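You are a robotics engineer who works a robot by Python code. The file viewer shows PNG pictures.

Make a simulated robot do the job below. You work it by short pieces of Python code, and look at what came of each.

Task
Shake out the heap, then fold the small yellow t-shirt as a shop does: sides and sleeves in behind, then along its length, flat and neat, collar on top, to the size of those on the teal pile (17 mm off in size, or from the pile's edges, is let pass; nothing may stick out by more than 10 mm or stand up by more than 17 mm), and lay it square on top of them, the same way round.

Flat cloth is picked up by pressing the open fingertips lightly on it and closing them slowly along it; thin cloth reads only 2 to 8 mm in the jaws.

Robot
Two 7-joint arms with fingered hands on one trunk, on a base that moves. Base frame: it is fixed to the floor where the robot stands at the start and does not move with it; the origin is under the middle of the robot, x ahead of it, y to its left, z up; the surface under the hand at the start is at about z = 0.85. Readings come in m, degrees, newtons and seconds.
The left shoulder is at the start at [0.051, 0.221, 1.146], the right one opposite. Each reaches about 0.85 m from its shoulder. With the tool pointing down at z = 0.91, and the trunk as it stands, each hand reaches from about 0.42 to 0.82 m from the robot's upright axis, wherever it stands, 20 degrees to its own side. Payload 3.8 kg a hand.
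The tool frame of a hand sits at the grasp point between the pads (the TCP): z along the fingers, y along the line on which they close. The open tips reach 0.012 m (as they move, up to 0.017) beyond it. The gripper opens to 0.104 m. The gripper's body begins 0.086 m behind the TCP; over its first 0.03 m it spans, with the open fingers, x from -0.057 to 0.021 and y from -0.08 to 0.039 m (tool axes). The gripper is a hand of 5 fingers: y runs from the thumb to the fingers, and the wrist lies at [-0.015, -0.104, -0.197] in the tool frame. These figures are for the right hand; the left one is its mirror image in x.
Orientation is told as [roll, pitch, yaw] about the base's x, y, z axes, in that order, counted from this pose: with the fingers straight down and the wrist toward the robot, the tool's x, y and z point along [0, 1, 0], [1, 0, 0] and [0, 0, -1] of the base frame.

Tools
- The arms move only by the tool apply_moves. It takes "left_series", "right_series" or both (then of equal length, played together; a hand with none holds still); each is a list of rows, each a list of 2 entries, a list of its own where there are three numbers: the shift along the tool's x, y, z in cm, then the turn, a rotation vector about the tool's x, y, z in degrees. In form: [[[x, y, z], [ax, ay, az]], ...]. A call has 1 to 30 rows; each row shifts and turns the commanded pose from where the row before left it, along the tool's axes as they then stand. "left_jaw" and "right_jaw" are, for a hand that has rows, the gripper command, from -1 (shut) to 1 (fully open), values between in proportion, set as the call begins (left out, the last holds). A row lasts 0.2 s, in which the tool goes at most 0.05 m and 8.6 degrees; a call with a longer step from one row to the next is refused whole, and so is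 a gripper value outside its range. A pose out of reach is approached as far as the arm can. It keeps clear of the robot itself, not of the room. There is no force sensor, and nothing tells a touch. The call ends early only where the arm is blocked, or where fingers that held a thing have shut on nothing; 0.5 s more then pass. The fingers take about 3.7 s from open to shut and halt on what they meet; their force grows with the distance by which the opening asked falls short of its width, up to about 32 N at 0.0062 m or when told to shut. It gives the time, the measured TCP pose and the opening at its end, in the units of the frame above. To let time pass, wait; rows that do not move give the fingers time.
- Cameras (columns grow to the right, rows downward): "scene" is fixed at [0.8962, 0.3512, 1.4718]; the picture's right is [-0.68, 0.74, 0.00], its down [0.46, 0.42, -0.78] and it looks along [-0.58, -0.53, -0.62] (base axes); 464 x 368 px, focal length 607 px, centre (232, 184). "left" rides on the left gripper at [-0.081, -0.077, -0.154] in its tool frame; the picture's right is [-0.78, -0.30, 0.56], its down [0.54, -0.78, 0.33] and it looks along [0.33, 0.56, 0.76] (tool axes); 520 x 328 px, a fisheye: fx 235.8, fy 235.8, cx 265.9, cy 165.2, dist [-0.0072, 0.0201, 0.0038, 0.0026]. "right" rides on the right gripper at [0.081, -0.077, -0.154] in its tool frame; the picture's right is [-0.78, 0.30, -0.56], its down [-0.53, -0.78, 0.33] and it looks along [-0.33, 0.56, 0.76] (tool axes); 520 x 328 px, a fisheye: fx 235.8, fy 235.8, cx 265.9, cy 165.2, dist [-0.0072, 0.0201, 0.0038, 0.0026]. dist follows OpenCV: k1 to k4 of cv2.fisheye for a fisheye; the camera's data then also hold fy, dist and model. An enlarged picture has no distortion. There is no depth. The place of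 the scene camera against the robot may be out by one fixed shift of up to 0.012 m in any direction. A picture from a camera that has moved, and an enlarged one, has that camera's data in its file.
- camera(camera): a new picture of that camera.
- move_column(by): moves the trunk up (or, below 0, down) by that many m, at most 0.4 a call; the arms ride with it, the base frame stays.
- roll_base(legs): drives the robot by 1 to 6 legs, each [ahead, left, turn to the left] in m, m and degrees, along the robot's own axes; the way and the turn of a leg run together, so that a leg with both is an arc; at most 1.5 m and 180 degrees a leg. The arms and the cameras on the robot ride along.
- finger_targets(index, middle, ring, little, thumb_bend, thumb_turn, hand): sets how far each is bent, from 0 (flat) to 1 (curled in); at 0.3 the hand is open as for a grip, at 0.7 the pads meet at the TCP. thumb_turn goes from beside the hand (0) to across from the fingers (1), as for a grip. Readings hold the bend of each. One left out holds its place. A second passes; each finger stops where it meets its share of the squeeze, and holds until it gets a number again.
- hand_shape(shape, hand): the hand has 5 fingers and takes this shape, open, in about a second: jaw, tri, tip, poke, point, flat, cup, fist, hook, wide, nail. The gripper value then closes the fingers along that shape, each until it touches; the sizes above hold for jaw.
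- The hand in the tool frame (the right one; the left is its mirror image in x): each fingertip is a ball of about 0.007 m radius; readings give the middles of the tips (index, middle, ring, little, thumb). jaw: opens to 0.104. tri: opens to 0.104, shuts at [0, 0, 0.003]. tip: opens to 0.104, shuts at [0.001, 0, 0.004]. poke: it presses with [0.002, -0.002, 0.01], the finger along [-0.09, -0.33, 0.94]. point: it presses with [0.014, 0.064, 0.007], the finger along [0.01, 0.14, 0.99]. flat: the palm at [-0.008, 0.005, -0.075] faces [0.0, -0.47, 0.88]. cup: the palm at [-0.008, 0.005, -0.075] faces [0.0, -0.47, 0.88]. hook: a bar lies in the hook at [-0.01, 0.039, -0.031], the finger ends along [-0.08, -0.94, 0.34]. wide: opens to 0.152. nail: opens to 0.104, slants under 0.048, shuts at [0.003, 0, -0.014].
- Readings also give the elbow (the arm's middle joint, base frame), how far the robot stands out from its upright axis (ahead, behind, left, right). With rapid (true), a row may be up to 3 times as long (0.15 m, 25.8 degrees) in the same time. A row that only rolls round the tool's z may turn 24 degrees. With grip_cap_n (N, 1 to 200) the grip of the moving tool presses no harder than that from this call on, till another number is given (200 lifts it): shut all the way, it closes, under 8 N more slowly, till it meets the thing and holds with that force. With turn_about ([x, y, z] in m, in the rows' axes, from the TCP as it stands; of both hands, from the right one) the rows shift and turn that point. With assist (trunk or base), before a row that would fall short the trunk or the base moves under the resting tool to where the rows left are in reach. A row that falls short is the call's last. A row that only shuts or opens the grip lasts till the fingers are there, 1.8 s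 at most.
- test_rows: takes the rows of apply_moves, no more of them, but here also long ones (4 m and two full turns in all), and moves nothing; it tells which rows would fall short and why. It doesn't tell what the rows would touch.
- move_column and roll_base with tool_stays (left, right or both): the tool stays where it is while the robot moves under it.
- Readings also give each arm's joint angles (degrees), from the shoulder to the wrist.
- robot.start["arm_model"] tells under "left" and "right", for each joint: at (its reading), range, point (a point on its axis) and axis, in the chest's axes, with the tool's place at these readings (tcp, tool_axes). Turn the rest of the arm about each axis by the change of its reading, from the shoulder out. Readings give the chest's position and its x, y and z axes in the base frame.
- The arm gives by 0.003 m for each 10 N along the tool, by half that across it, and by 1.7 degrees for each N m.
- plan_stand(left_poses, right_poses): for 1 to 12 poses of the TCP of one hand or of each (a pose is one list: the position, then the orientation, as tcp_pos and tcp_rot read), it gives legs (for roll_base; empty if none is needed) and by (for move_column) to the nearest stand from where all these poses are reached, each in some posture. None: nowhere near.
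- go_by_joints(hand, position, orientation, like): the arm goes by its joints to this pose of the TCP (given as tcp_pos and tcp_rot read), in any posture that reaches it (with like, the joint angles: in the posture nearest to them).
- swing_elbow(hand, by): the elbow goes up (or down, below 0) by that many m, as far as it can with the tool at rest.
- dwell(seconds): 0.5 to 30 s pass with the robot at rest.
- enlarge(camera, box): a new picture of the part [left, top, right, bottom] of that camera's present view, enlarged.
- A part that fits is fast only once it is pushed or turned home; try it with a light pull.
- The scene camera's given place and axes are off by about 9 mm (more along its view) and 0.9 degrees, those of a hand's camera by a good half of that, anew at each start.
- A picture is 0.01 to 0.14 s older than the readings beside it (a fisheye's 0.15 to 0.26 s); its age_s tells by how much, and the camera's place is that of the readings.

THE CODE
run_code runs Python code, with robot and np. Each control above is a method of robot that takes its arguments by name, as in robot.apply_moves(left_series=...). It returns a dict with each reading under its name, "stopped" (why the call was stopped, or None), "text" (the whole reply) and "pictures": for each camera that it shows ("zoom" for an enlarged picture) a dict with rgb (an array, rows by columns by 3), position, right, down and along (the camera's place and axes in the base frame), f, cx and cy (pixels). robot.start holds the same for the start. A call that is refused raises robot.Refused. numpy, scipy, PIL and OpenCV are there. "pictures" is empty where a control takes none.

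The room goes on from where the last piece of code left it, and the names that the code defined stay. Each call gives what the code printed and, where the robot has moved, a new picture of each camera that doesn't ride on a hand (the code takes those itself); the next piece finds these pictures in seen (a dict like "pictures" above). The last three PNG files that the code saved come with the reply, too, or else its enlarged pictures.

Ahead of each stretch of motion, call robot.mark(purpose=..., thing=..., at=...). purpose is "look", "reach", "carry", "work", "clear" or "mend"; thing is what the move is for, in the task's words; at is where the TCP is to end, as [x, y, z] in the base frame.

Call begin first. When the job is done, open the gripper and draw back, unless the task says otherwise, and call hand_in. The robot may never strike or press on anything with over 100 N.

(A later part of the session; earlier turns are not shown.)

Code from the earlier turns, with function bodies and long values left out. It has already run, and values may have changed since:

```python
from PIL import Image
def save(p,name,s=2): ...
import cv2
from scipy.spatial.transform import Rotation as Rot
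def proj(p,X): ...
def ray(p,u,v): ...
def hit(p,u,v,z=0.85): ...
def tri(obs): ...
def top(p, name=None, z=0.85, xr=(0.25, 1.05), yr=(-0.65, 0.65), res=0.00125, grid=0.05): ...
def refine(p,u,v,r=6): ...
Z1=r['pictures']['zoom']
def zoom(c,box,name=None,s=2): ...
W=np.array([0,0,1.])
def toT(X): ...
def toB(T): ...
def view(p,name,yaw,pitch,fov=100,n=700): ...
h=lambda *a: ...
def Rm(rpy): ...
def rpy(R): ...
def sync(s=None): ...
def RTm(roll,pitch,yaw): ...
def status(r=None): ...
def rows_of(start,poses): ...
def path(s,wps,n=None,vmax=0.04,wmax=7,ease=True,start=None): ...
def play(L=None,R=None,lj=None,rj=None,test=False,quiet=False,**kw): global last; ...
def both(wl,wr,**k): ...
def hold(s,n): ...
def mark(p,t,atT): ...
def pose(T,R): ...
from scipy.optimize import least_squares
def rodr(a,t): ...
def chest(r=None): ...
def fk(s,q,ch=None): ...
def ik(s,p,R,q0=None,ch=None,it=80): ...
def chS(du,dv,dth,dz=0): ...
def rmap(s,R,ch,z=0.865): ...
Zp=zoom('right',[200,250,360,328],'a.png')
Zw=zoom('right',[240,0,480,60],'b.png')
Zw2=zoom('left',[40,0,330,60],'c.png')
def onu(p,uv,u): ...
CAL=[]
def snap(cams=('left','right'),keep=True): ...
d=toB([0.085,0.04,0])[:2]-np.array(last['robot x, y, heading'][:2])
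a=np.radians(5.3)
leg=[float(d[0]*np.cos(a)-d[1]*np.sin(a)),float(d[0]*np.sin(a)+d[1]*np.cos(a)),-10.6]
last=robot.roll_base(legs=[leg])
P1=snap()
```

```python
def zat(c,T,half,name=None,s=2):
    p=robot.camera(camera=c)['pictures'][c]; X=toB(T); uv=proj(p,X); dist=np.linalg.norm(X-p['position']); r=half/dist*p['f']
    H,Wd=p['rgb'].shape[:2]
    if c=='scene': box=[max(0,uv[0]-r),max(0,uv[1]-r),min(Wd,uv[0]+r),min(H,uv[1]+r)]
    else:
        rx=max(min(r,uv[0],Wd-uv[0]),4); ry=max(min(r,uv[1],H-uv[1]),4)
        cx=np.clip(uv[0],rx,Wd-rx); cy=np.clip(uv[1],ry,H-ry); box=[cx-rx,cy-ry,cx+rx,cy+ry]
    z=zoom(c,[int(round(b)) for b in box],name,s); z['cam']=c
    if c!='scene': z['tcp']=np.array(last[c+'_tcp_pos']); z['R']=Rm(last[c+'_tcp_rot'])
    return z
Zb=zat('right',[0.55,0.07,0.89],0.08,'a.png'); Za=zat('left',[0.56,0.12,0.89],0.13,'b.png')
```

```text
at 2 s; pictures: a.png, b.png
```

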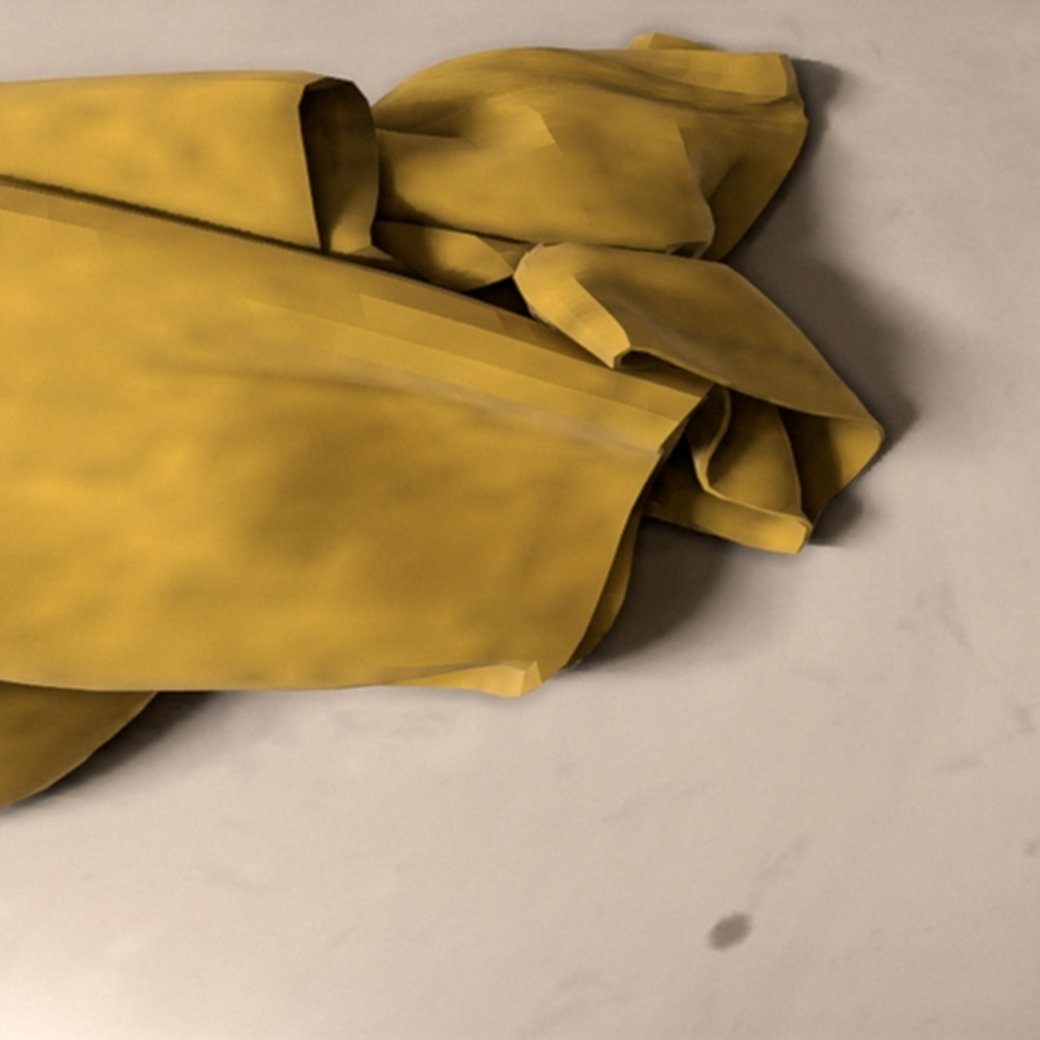

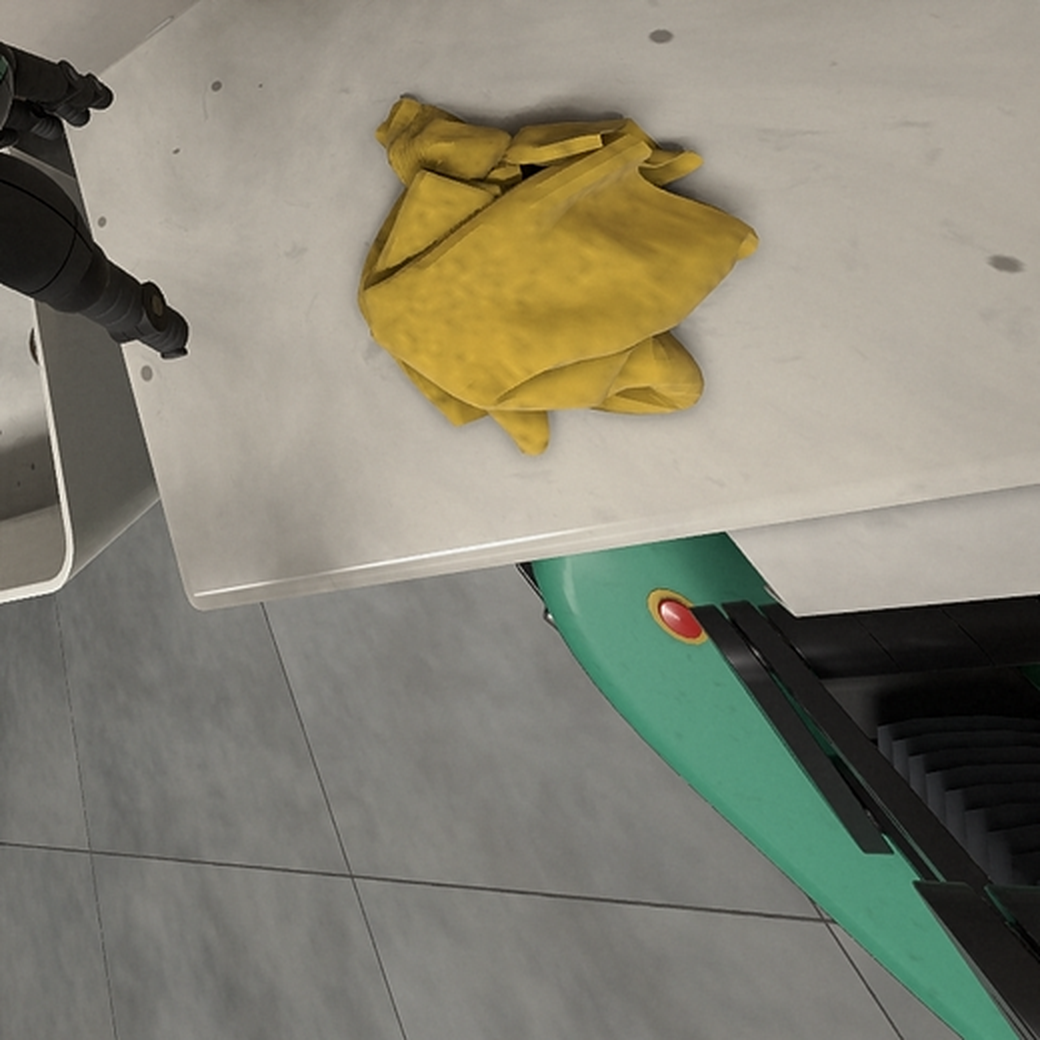

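```python
SP={'A':[0.617,-0.137],'B':[0.620,-0.182],'C':[0.732,-0.195],'D':[0.843,-0.22],'E':[0.825,0.094],'F':[0.795,0.29],'G':[0.798,0.173],'H':[0.460,-0.108],'I':[0.641,0.32]}
SR={'A':.005,'B':.007,'C':.007,'D':.007,'E':.006,'F':.006,'G':.004,'H':.0035,'I':.006}
PAR={c:np.zeros(6) for c in('left','right','scene')}; PAR['right'][:]=0; ZT=0.85
def cor(p,par=None,extra=None):
    par=PAR[p['cam']] if par is None else par
    C=np.stack([p['right'],p['down'],p['along']],1); 
    if extra is not None: par=par+extra
    C2=C@Rot.from_rotvec(par[3:]).as_matrix()
    q=dict(p); q['position']=p['position']+C@par[:3]; q['right'],q['down'],q['along']=C2.T; return q
def detect(p,tol=0.03):
    q=cor(p); g=cv2.GaussianBlur(p['rgb'].astype(np.float32).mean(2),(0,0),0.7); out={}
    for k,xy in SP.items():
        X=np.r_[xy,ZT]; uv=proj(q,X); dist=np.linalg.norm(X-q['position']); 
        sc_=np.linalg.norm(proj(q,X+0.001*q['right'])-uv)*1000; rr=max(SR[k]*sc_,1.2); R=int(max(tol*sc_*0.6,3)); m=int(rr*1.6+3)
        if not(R+m<uv[0]<g.shape[1]-R-m and m+1<uv[1]<g.shape[0]-m-1): continue
        dog=cv2.GaussianBlur(g,(0,0),rr*2)-cv2.GaussianBlur(g,(0,0),rr*0.6)
        u0,v0=int(uv[0]),int(uv[1]); y0=max(v0-R,m); w=dog[y0:min(v0+R+1,g.shape[0]-m),u0-R:u0+R+1]
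        j,i=np.unravel_index(w.argmax(),w.shape); u1,v1=u0-R+i,y0+j
        win=p['rgb'][v1-m:v1+m+1,u1-m:u1+m+1].astype(float); ring=np.r_[win[0],win[-1],win[:,0],win[:,-1]]
        if w.max()<4 or ring.mean(1).std()>7 or ring.mean()<70 or (ring[:,2]/ring[:,0]).min()<0.7: continue
        out[k]=refine(p,u1,v1,m)
    return out
def bundle(verbose=True):
    global ZT
    keys=list(SP); pics=[p for p in CAL if len(p.get('obs',{}))>=1]
    x0=np.r_[PAR['left'],PAR['right'],PAR['scene'],ZT,np.array([SP[k] for k in keys]).ravel(),np.zeros(6*len(pics))]
    o=19+2*len(keys)
    def res(x,parts=False):
        par=dict(left=x[:6],right=x[6:12],scene=x[12:18]); z=x[18]; S=x[19:o].reshape(-1,2); r=[]; pr=[]
        for i,p in enumerate(pics):
            e=x[o+6*i:o+6*i+6]; q=cor(p,par[p['cam']],e); ks=list(p['obs'])
            X=np.c_[S[[keys.index(k) for k in ks]],np.full(len(ks),z)]
            r.append((proj(q,X)-np.array([p['obs'][k] for k in ks])).ravel()/0.4)
            pr.append(e/(np.r_[[.0015]*3,[.003]*3] if p['cam']!='scene' else 1e-4))
        pr+= [x[:3]/.004,x[3:6]/.007,x[6:9]/.004,x[9:12]/.007,x[12:15]/.009,x[15:18]/.012,[(z-0.85)/ZSIG]]
        if parts: return r
        return np.concatenate(r+pr)
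    s=least_squares(res,x0,loss='soft_l1',x_scale=0.003); x=s.x
    PAR['left'],PAR['right'],PAR['scene']=x[:6],x[6:12],x[12:18]; ZT=x[18]
    for i,k in enumerate(keys): SP[k]=x[19+2*i:21+2*i].tolist()
    for i,p in enumerate(pics): p['extra']=x[o+6*i:o+6*i+6]
    if verbose:
        for c in PAR: print(c,np.round(PAR[c][:3]*1000,1),np.round(np.degrees(PAR[c][3:]),2))
        print('ZT',ZT); print([ (p['cam'][0],''.join(p['obs']),round(float(np.abs(r).max()*0.4),1)) for p,r in zip(pics,res(x,True))])
ZSIG=0.005
for p in CAL: p['obs']=detect(p,0.04)
bundle()
for p in CAL: p['obs']=detect(p,0.015)
bundle(); print({k:np.round(toT(np.r_[v,0])[:2],3).tolist() for k,v in SP.items()})
def TT(*obs):
    X,e=tri([(cor(p),*h(u,v)) for p,u,v in obs]); return np.round(toT(X),4),e
print('K2',TT((Za,748,236),(Zb,535,662))); print('K1',TT((Za,648,145),(Zb,700,400))); print('K5',TT((Za,422,170),(Zb,310,88)));print('K3',TT((Za,702,162),(Zb,797,553)))
```

```text
left [-1.7  4.2 -1.6] [ 0.15 -0.35  0.03]
right [ 1.2 -1.1 11.3] [-0.23  0.2   0.2 ]
scene [9.4 3.  4.6] [-0.2   0.64 -0.56]
ZT 0.8533460613613123
[('l', 'ABCDEG', 0.2), ('r', 'ABCDEGH', 0.1), ('s', 'ABH', 0.1), ('l', 'ABCDEG', 0.1), ('r', 'ABCDEGH', 0.2)]
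left [-1.7  4.2 -1.6] [ 0.15 -0.35  0.03]
right [ 1.2 -1.1 11.3] [-0.23  0.2   0.2 ]
scene [9.4 3.  4.6] [-0.2   0.64 -0.56]
ZT 0.8533467063244805
[('l', 'ABCDEG', 0.2), ('r', 'ABCDEGH', 0.1), ('s', 'ABH', 0.1), ('l', 'ABCDEG', 0.1), ('r', 'ABCDEGH', 0.2)]
{'A': [0.627, -0.016], 'B': [0.638, -0.058], 'C': [0.751, -0.051], 'D': [0.866, -0.055], 'E': [0.792, 0.249], 'F': [0.622, 0.509], 'G': [0.751, 0.321], 'H': [0.471, -0.015], 'I': [0.453, 0.558]}
K2 (array([0.5121, 0.0518, 0.8823]), [0.0008, 0.0008])
K1 (array([0.569 , 0.0593, 0.9092]), [0.003, 0.003])
K5 (array([0.6012, 0.1537, 0.9206]), [0.0028, 0.0028])
K3 (array([0.5503, 0.03  , 0.8627]), [0.0013, 0.0013])
at 2 s; pictures: none, as the robot has not moved
```

```python
SP['F']=[0.795,0.295]; SP['I']=[0.641,0.32]
Rg=RTm(0,-10,0)
pr=path('right',[([0.53,0.04,0.99],Rg),([0.517,0.066,0.925],Rg)])
play(R=pr+path('right',[([0.517,0.066,0.872],Rg)],start=pr[-1]),test=True)
mark('reach','hem corner of the yellow t-shirt',[0.517,0.066,0.872])
play(R=pr,rj=-0.1); print(last['right_fingertips'],last['right_bend'])
P2=snap(('right',)); Zb=zat('right',[0.52,0.06,0.89],0.07,'a.png'); Za=zat('left',[0.52,0.07,0.89],0.09,'b.png')
```

```text
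every row is in reach
right fingertips at the last pose, as now bent (base frame): [[0.579, -0.035, 0.878], [0.577, -0.052, 0.878], [0.574, -0.069, 0.881], [0.566, -0.083, 0.9], [0.465, -0.02, 0.859]]
left T [0.6156 0.272  1.0906] rotT [-0.1  0.2 -0.5] err [ 2.5  0.3 -1.1] w 0.1036 q [79.4, 53.6, -42.3, 109.5, 61.8, -97.6, 40.3] elb [0.32 0.48 1.11]
right T [0.5194 0.0662 0.9242] rotT [-0.1 -9.8 -0. ] err [ 2.4  0.2 -0.8] w 0.0469 q [92.0, 24.2, -92.9, 123.4, -144.1, 95.9, -82.6] elb [ 0.41 -0.28  1.11]
t 4.3 stopped None
[[0.006, 0.0307, 0.0042], [-0.011, 0.0311, 0.0051], [-0.027, 0.0315, -0.0003], [-0.0422, 0.0332, -0.012], [-0.0004, -0.031, 0.0021]] [0.52, 0.52, 0.52, 0.52, 0.51, 1.0]
at 4 s; pictures: scene, a.png, b.png
```

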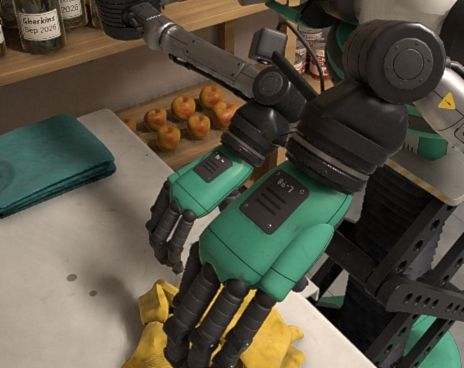

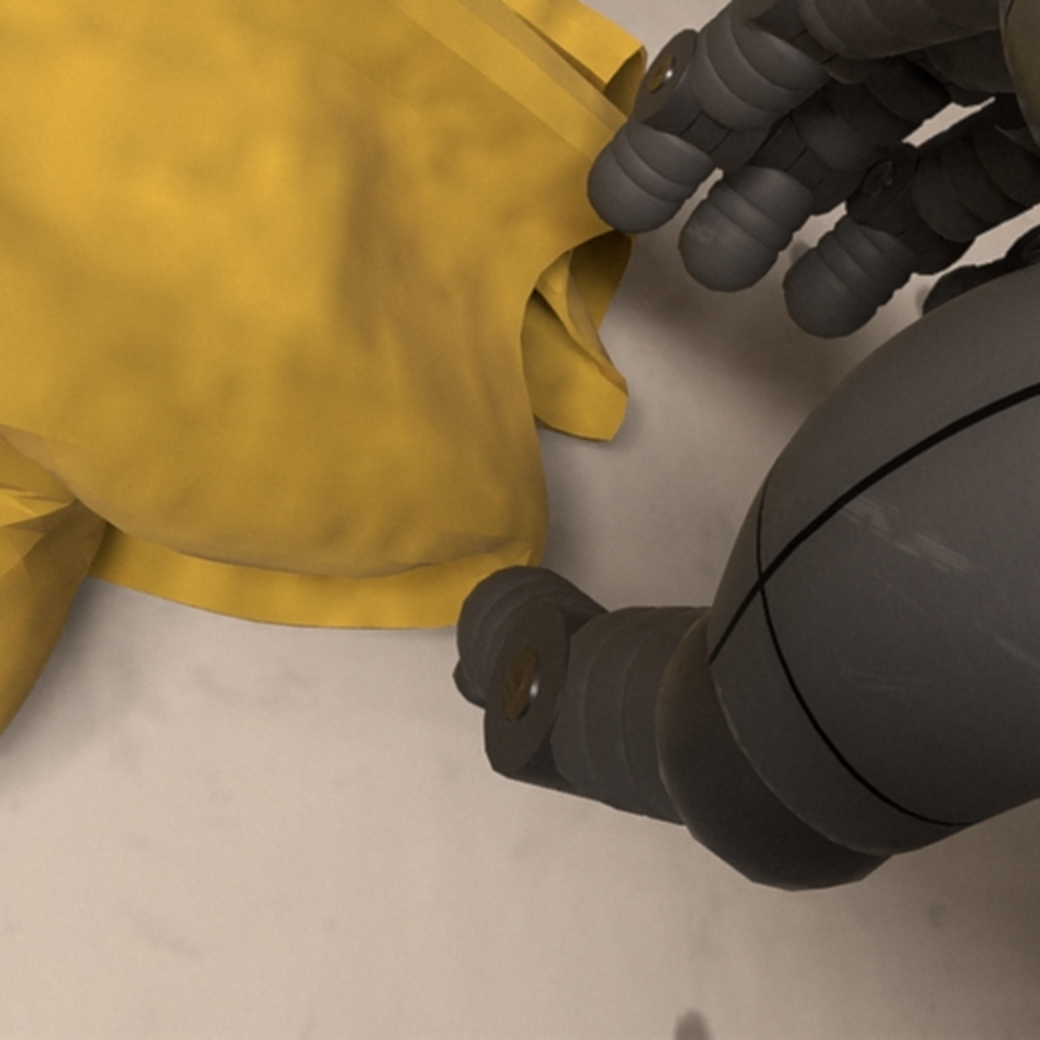

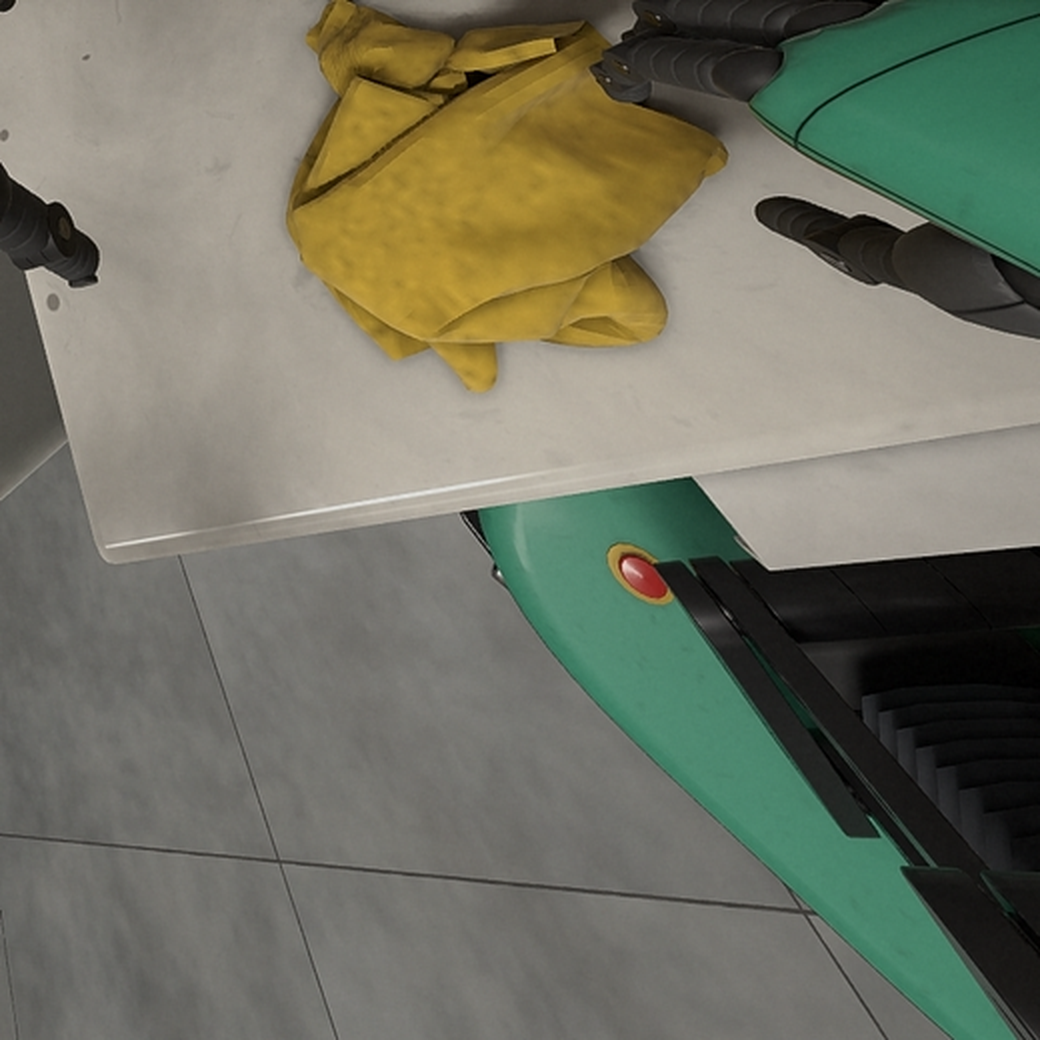

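```python
sync()
def tips(s,r=None):
    r=r or last; return np.array(r[s+'_tcp_pos'])+np.array(r[s+'_fingertips'])@Rm(r[s+'_tcp_rot']).T
tp=tips('right')
print('raw',np.round(proj(Zb,tp)*2),'\ncor',np.round(proj(cor(Zb),tp)*2),Zb['f']*2*0.007/np.linalg.norm(tp[0]-Zb['position']))
print('left view raw',np.round(proj(Za,tp)*2),'\ncor',np.round(proj(cor(Za),tp)*2))
print('K2',TT((Za,716,152),(Zb,528,549)), tri([(Za,*h(716,152)),(Zb,*h(528,549))]))
print(toT(tp))
```

```text
raw [[660. 169.]
 [743. 227.]
 [844. 269.]
 [971. 290.]
 [565. 591.]] 
cor [[648. 175.]
 [736. 235.]
 [843. 279.]
 [977. 301.]
 [546. 629.]] 47.47192621287575
left view raw [[620.  95.]
 [664.  75.]
 [718.  53.]
 [785.  25.]
 [790. 227.]] 
cor [[627.  86.]
 [671.  66.]
 [726.  44.]
 [793.  15.]
 [799. 217.]]
K2 (array([0.5152, 0.0525, 0.8815]), [0.0002, 0.0002]) (array([ 0.51615827, -0.05039708,  0.8691981 ]), [0.0019, 0.0019])
[[0.55035951 0.0721645  0.92527641]
 [0.55090181 0.05516296 0.92448686]
 [0.55037209 0.03917241 0.92990366]
 [0.55005132 0.02399285 0.94174841]
 [0.4892005  0.06576818 0.91685484]]
at 4 s; pictures: none, as the robot has not moved
```

```python
TIPOBS=[(Zb,np.array(last['right_fingertips'])[:3],np.array([h(637,184),h(727,243),h(832,288)]))]
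play(R=path('right',[([0.519,0.069,0.873],Rg)],vmax=0.02))
r=play(R=hold('right',1),rj=-1)
print(last['right_fingertips'],last['right_bend'])
if last['right_grip_width']>0.012: play(R=hold('right',3)); print(last['right_fingertips'],last['right_bend'])
Zb=zat('right',[0.52,0.07,0.875],0.07,'a.png')
```

```text
left T [0.6156 0.2721 1.0905] rotT [-0.1  0.2 -0.5] err [-0.   0.1 -0.1] w 0.1036 q [79.4, 53.6, -42.3, 109.5, 61.8, -97.6, 40.3] elb [0.32 0.48 1.11]
right T [0.5184 0.0682 0.873 ] rotT [  0.2 -10.1  -0.1] err [-0.6 -0.8  0. ] w 0.0469 q [88.0, 23.4, -98.9, 121.2, -151.2, 92.5, -79.0] elb [ 0.41 -0.27  1.09]
t 5.7 stopped None
left T [0.6156 0.2721 1.0905] rotT [-0.1  0.2 -0.5] err [-0.   0.1 -0.1] w 0.1036 q [79.4, 53.6, -42.3, 109.5, 61.8, -97.6, 40.3] elb [0.32 0.48 1.11]
right T [0.5182 0.0682 0.8734] rotT [  0.3 -10.1  -0.1] err [-0.8 -0.8  0.4] w 0.0 q [88.1, 23.4, -98.9, 121.2, -151.1, 92.5, -79.1] elb [ 0.41 -0.27  1.09]
t 8.4 stopped None
[[0.0055, 0.0043, 0.0041], [-0.0119, 0.0035, 0.0052], [-0.0275, -0.0012, 0.0001], [-0.0415, 0.0011, -0.0123], [-0.0008, -0.0121, 0.0042]] [0.68, 0.71, 0.72, 0.72, 0.69, 1.0]
at 9 s; pictures: scene, a.png
```

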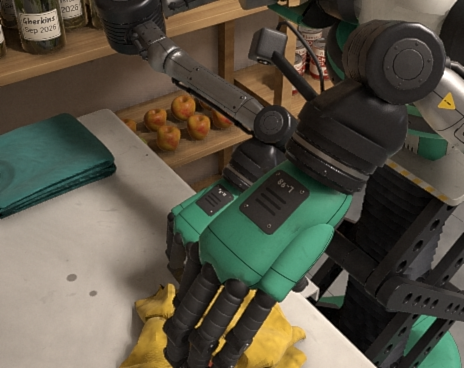

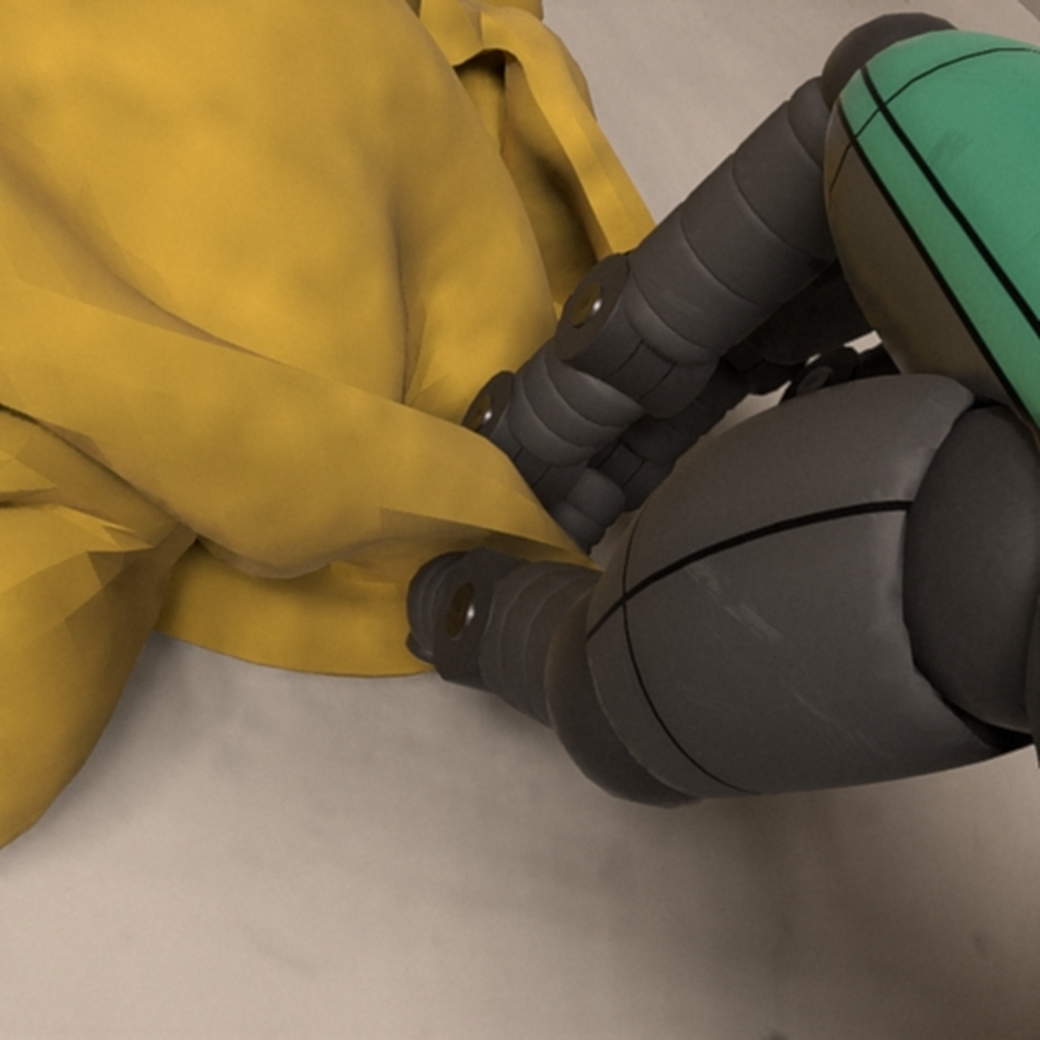

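```python
mark('work','shake out the yellow t-shirt',[0.57,0.03,1.08])
play(R=path('right',[([0.52,0.069,0.93],None),([0.57,0.03,1.08],RTm(0,-25,10))],vmax=0.03)); print(last['right_fingertips'])
Zb=zat('right',[0.56,0.08,0.98],0.2,'a.png'); Za=zat('left',[0.56,0.10,0.97],0.16,'b.png')
```

```text
left T [0.6156 0.2722 1.0904] rotT [-0.1  0.2 -0.5] err [ 0.1  0.2 -0.2] w 0.1036 q [79.4, 53.6, -42.3, 109.5, 61.8, -97.6, 40.3] elb [0.32 0.48 1.11]
right T [0.5689 0.0296 1.0807] rotT [ -0.  -24.8   9.8] err [-1.1 -0.4  0.7] w 0.0 q [105.0, 38.4, -82.6, 128.9, -139.5, 85.2, -98.9] elb [ 0.38 -0.34  1.18]
t 11.0 stopped None
[[0.0075, 0.0046, 0.0048], [-0.0095, 0.0054, 0.0054], [-0.0275, -0.0012, 0.0001], [-0.0415, 0.0011, -0.0123], [0.0, -0.0109, 0.0039]]
at 12 s; pictures: scene, a.png, b.png
```

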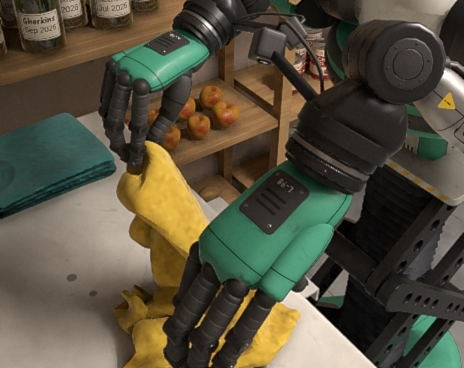

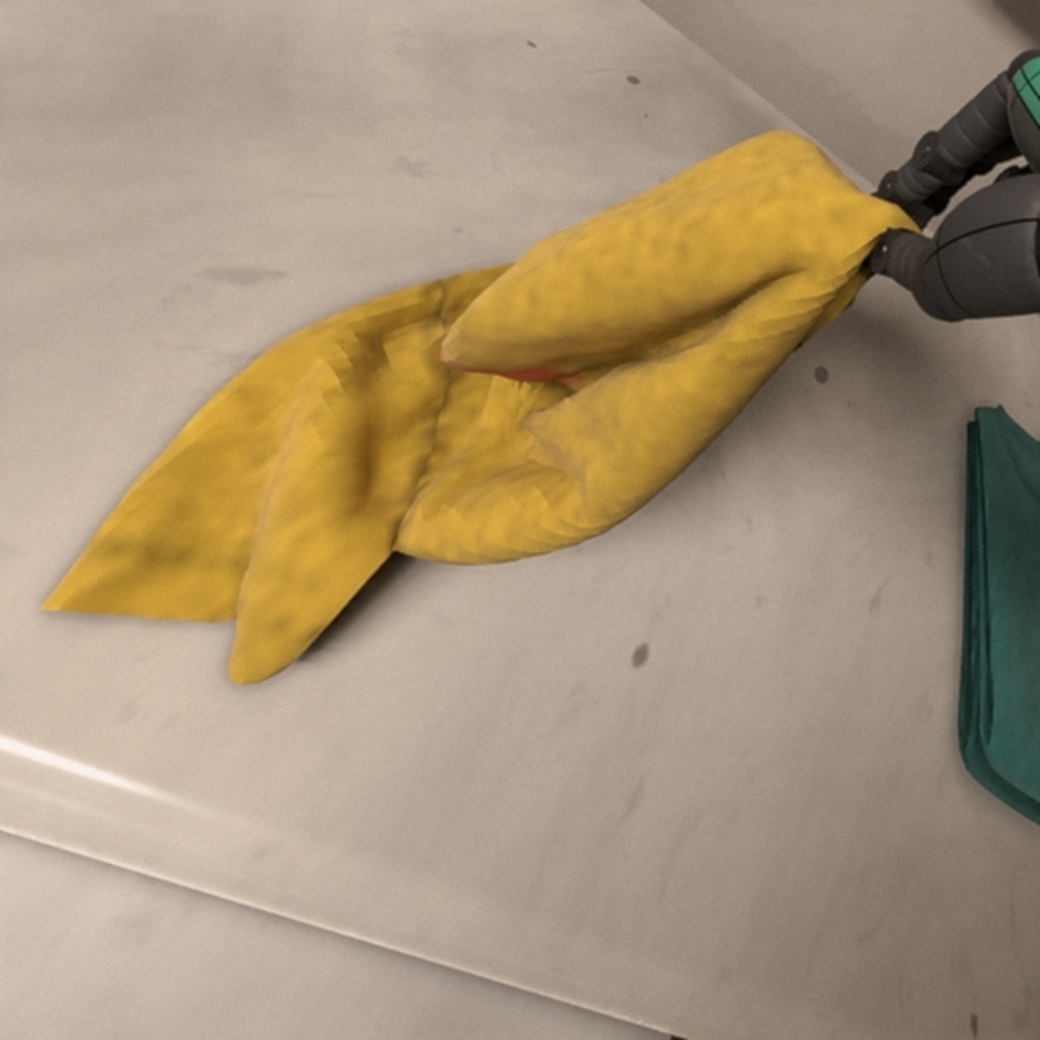

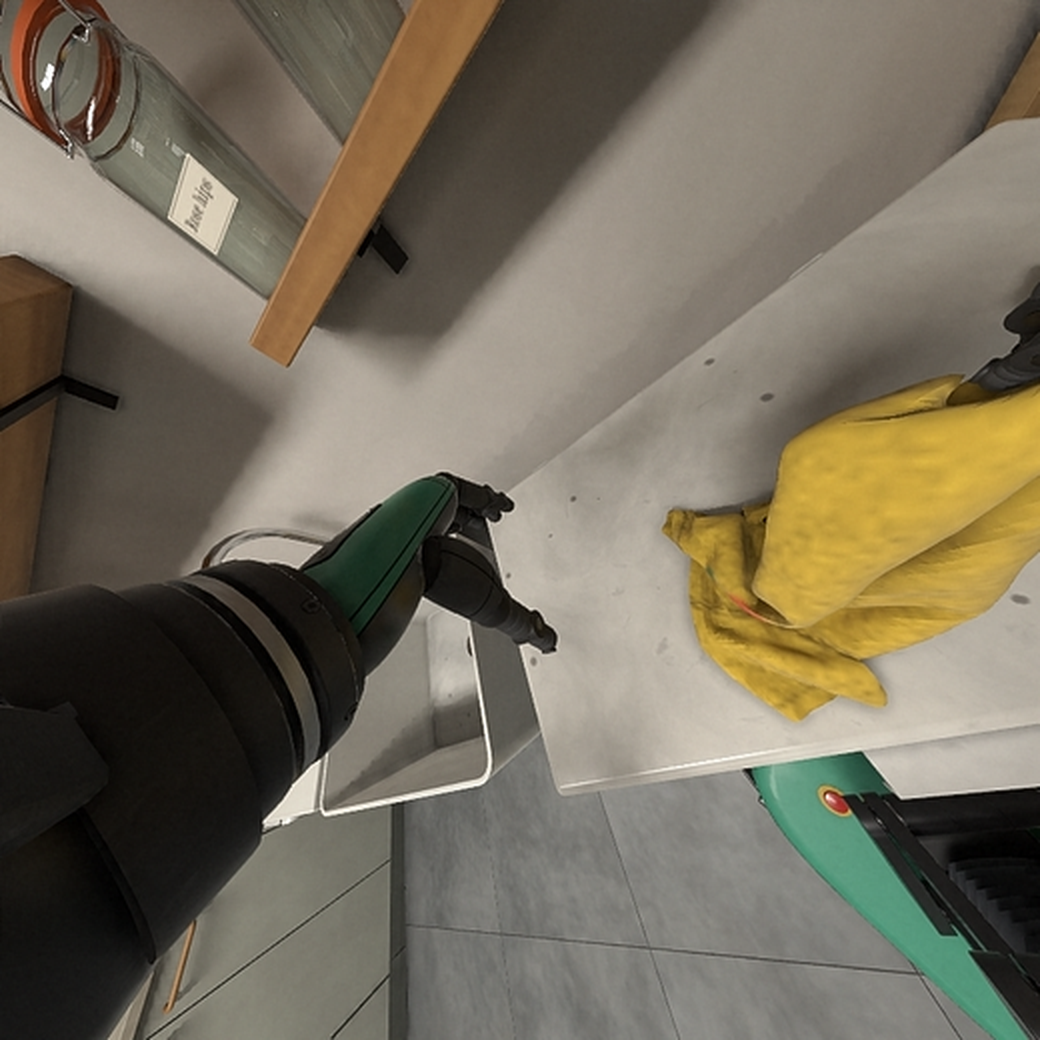

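```python
L,R=both([([0.52,0.33,1.10],RTm(0,-45,-40))],[([0.60,0.03,1.22],RTm(0,-35,15)),([0.62,0.03,1.40],RTm(0,-45,20))],vmax=0.035)
play(L,R,test=True)
play(L,R)
P3=snap(('left','right','scene')); save(P3['left'],'a.png'); save(P3['right'],'b.png'); save(P3['scene'],'c.png')
```

```text
every row is in reach
left fingertips at the last pose, as now bent (base frame): [[0.594, 0.192, 1.139], [0.608, 0.201, 1.139], [0.62, 0.214, 1.143], [0.621, 0.235, 1.154], [0.545, 0.26, 1.057]]
right fingertips at the last pose, as now bent (base frame): [[0.619, -0.077, 1.4], [0.621, -0.093, 1.4], [0.617, -0.112, 1.399], [0.611, -0.128, 1.41], [0.608, -0.086, 1.39]]
left T [0.5185 0.3301 1.1002] rotT [ -0.  -45.1 -40.1] err [-1.5  0.1  0.2] w 0.1036 q [103.6, 113.7, -90.4, 129.0, 153.8, -27.7, -63.3] elb [0.04 0.54 1.14]
right T [0.6182 0.0297 1.4006] rotT [ -0.1 -45.2  19.8] err [-1.8 -0.3  0.6] w 0.0 q [124.9, 32.2, -64.4, 98.2, -123.6, 71.2, -128.7] elb [ 0.36 -0.32  1.27]
t 15.6 stopped None
at 16 s; pictures: scene, a.png, b.png, c.png
```

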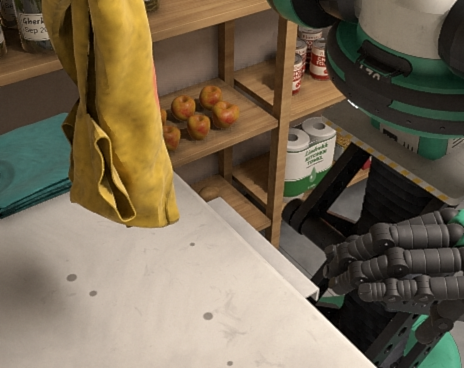

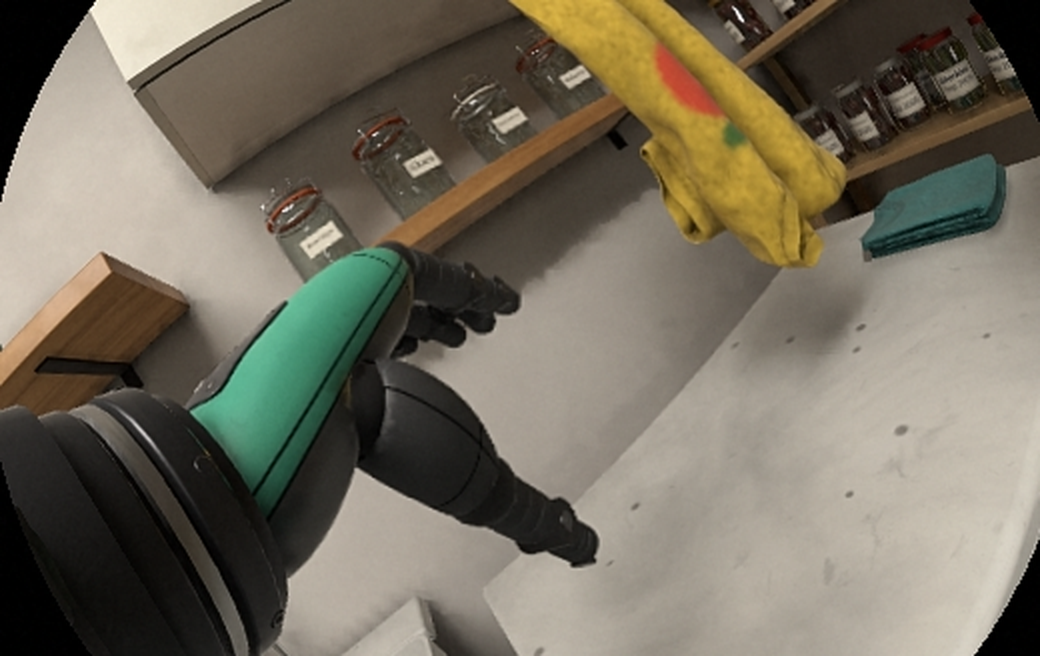

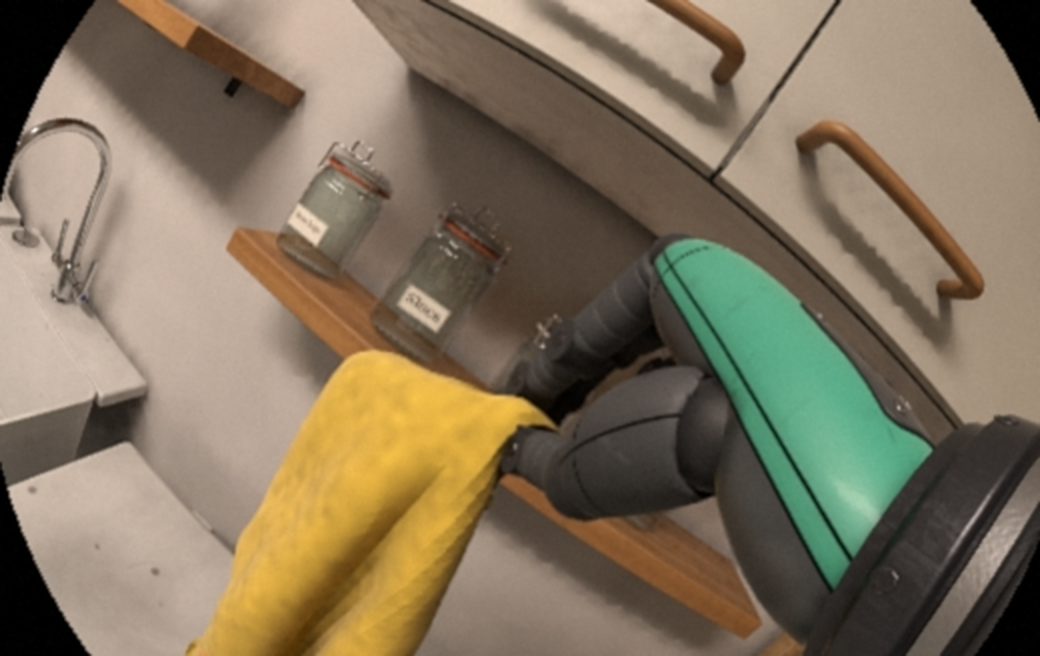

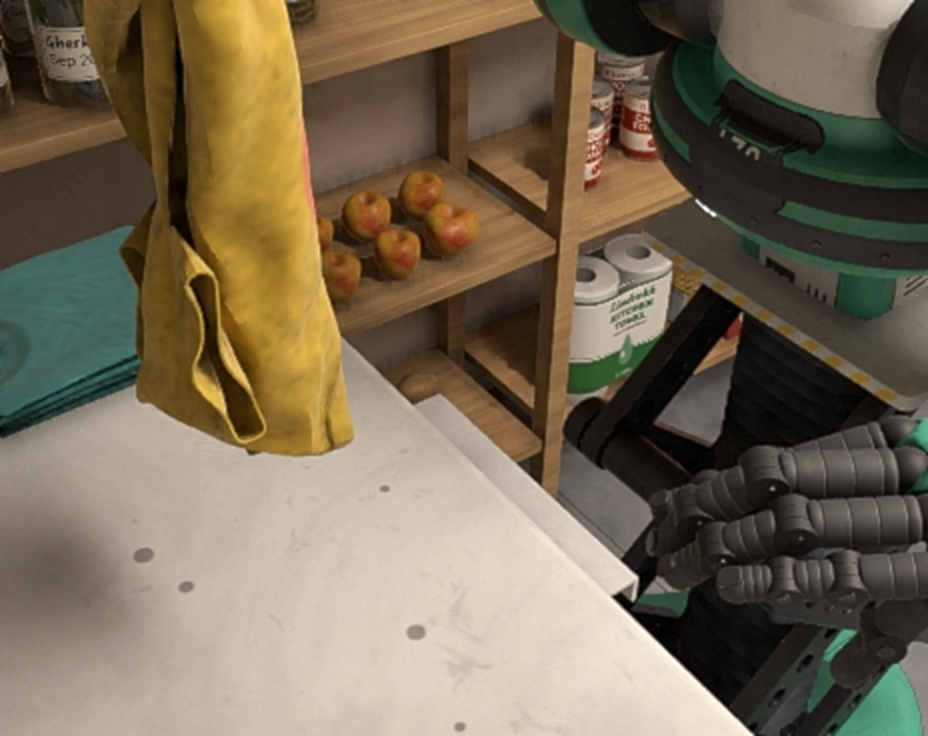

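```python
def look(p,T,half,name=None,n=900,up=None):
    """virtual upright view of picture p, centred on table point T"""
    q=cor(p); a=toB(T)-q['position']; dist=np.linalg.norm(a); a/=dist
    r=np.cross(a,W if up is None else up); r/=np.linalg.norm(r); d=np.cross(a,r); f=n/2*dist/half
    yy,xx=np.mgrid[:n,:n]; X=q['position']+a+((xx-n/2)/f)[...,None]*r+((yy-n/2)/f)[...,None]*d
    uv=proj(q,X).astype(np.float32); im=cv2.remap(p['rgb'],uv[...,0],uv[...,1],cv2.INTER_CUBIC)
    if name: Image.fromarray(im).save(name)
    return dict(rgb=im,position=q['position'],right=r,down=d,along=a,f=f,cx=n/2,cy=n/2)
def T3(*obs):
    X,e=tri(list(obs)); return np.round(toT(X),4),e
print('cab back-left',T3((cor(P3['left']),*h(210,188)),(cor(P3['right']),*h(408,67))))
for u in(0.6,0.65,0.7): print(onu(cor(P3['left']),(130,88),u),onu(cor(P3['right']),(714,180),u),onu(cor(P3['right']),(970,290),u))
print('shelf L end',T3((cor(Zw2|{'cam':'left'}),*h(583,362)),(cor(P3['right']),*h(228,250))))
Za=zoom('left',[230,0,430,40]); Za['cam']='left'; Va=look(Za,[0.62,0.06,1.2],0.22,'a.png')
Zs=zoom('scene',[30,0,200,135],'b.png'); Zs['cam']='scene'
Zs2=zoom('scene',[40,105,200,235],'c.png'); Zs2['cam']='scene'
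```

```text
cab back-left (array([1.0373, 0.4011, 1.5498]), [0.0076, 0.0076])
[0.6   0.398 1.4  ] [0.6   0.032 1.509] [ 0.6   -0.083  1.555]
[0.65  0.402 1.448] [0.65  0.026 1.527] [ 0.65  -0.126  1.588]
[0.7   0.405 1.495] [0.7   0.02  1.545] [ 0.7   -0.17   1.621]
shelf L end (array([0.8634, 0.3755, 1.264 ]), [0.0078, 0.0078])
at 18 s; pictures: a.png, b.png, c.png
```

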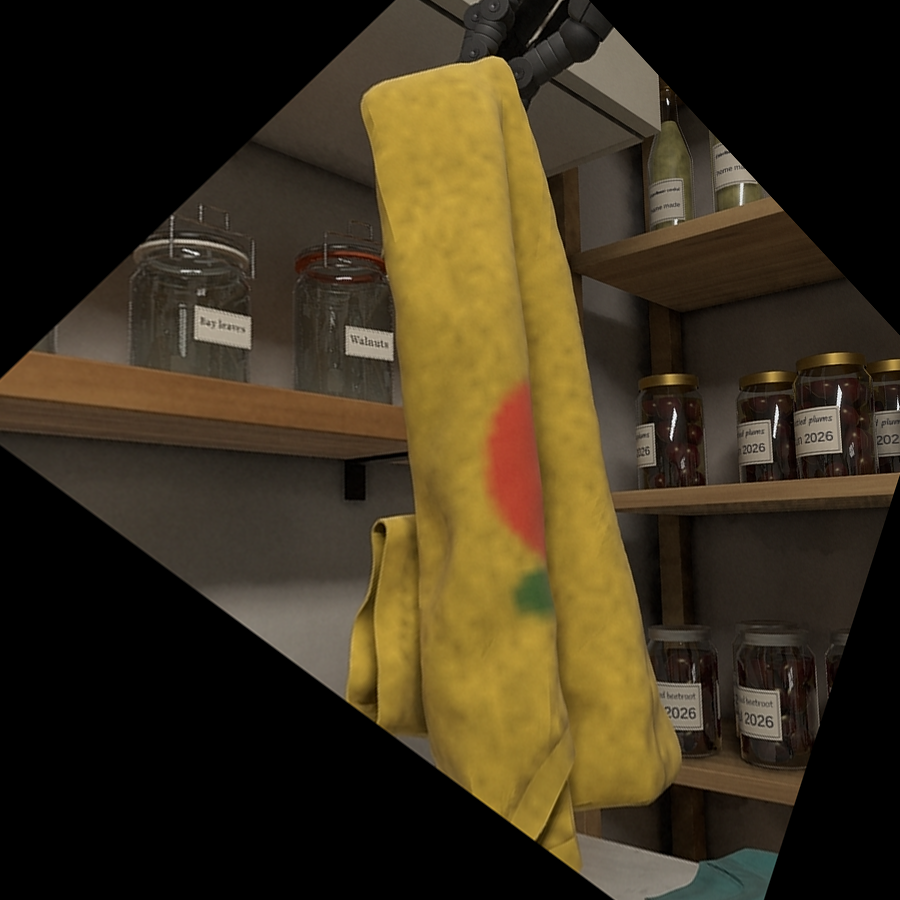

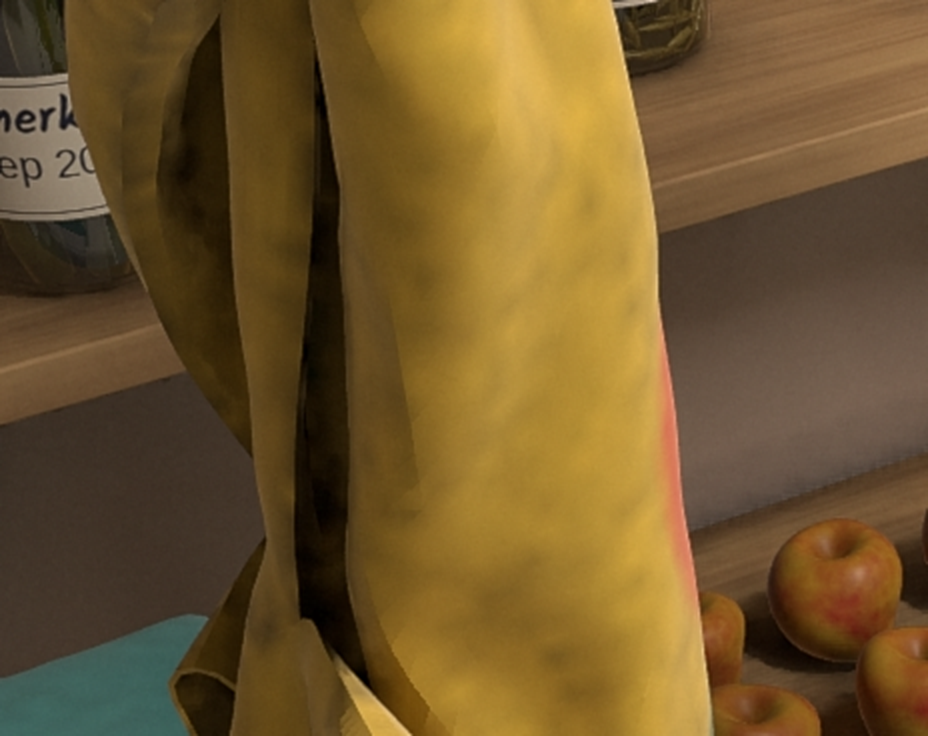

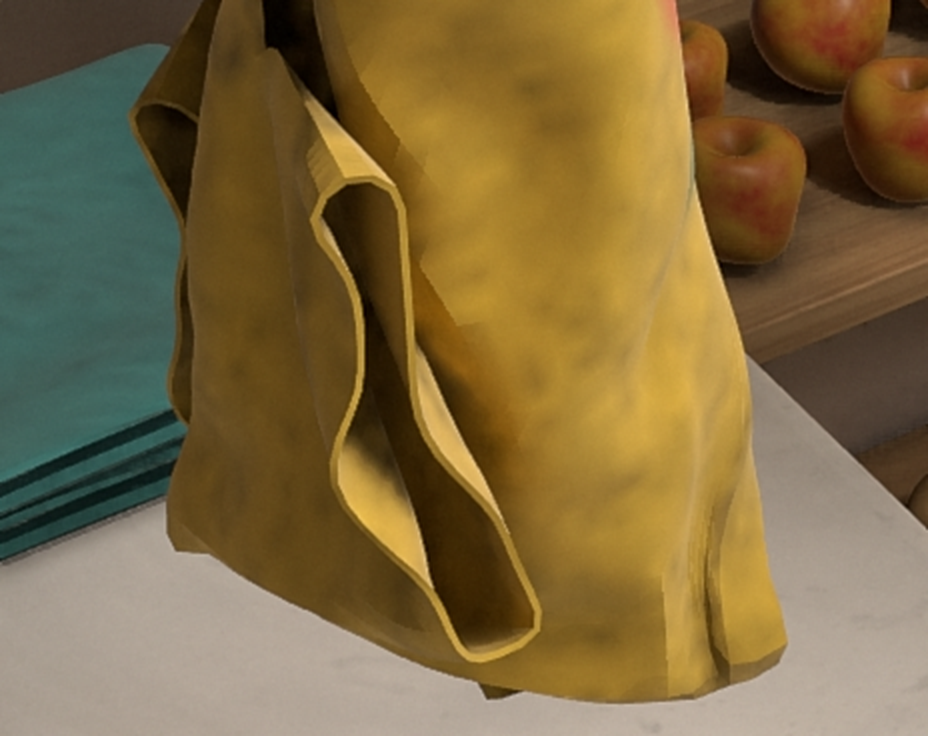

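```python
Za=zoom('left',[310,40,435,150]); Za['cam']='left'; Va=look(Za,[0.62,0.05,1.05],0.125,'a.png')
Zb=zoom('right',[60,240,260,328]); Zb['cam']='right'; Vb=look(Zb,[0.62,0.07,1.2],0.2,'b.png')
Zs2=zoom('scene',[40,105,200,235]); Zs2['cam']='scene'; Vs=look(Zs2,[0.62,0.06,1.06],0.085,'c.png')
```

```text
at 18 s; pictures: a.png, b.png, c.png
```

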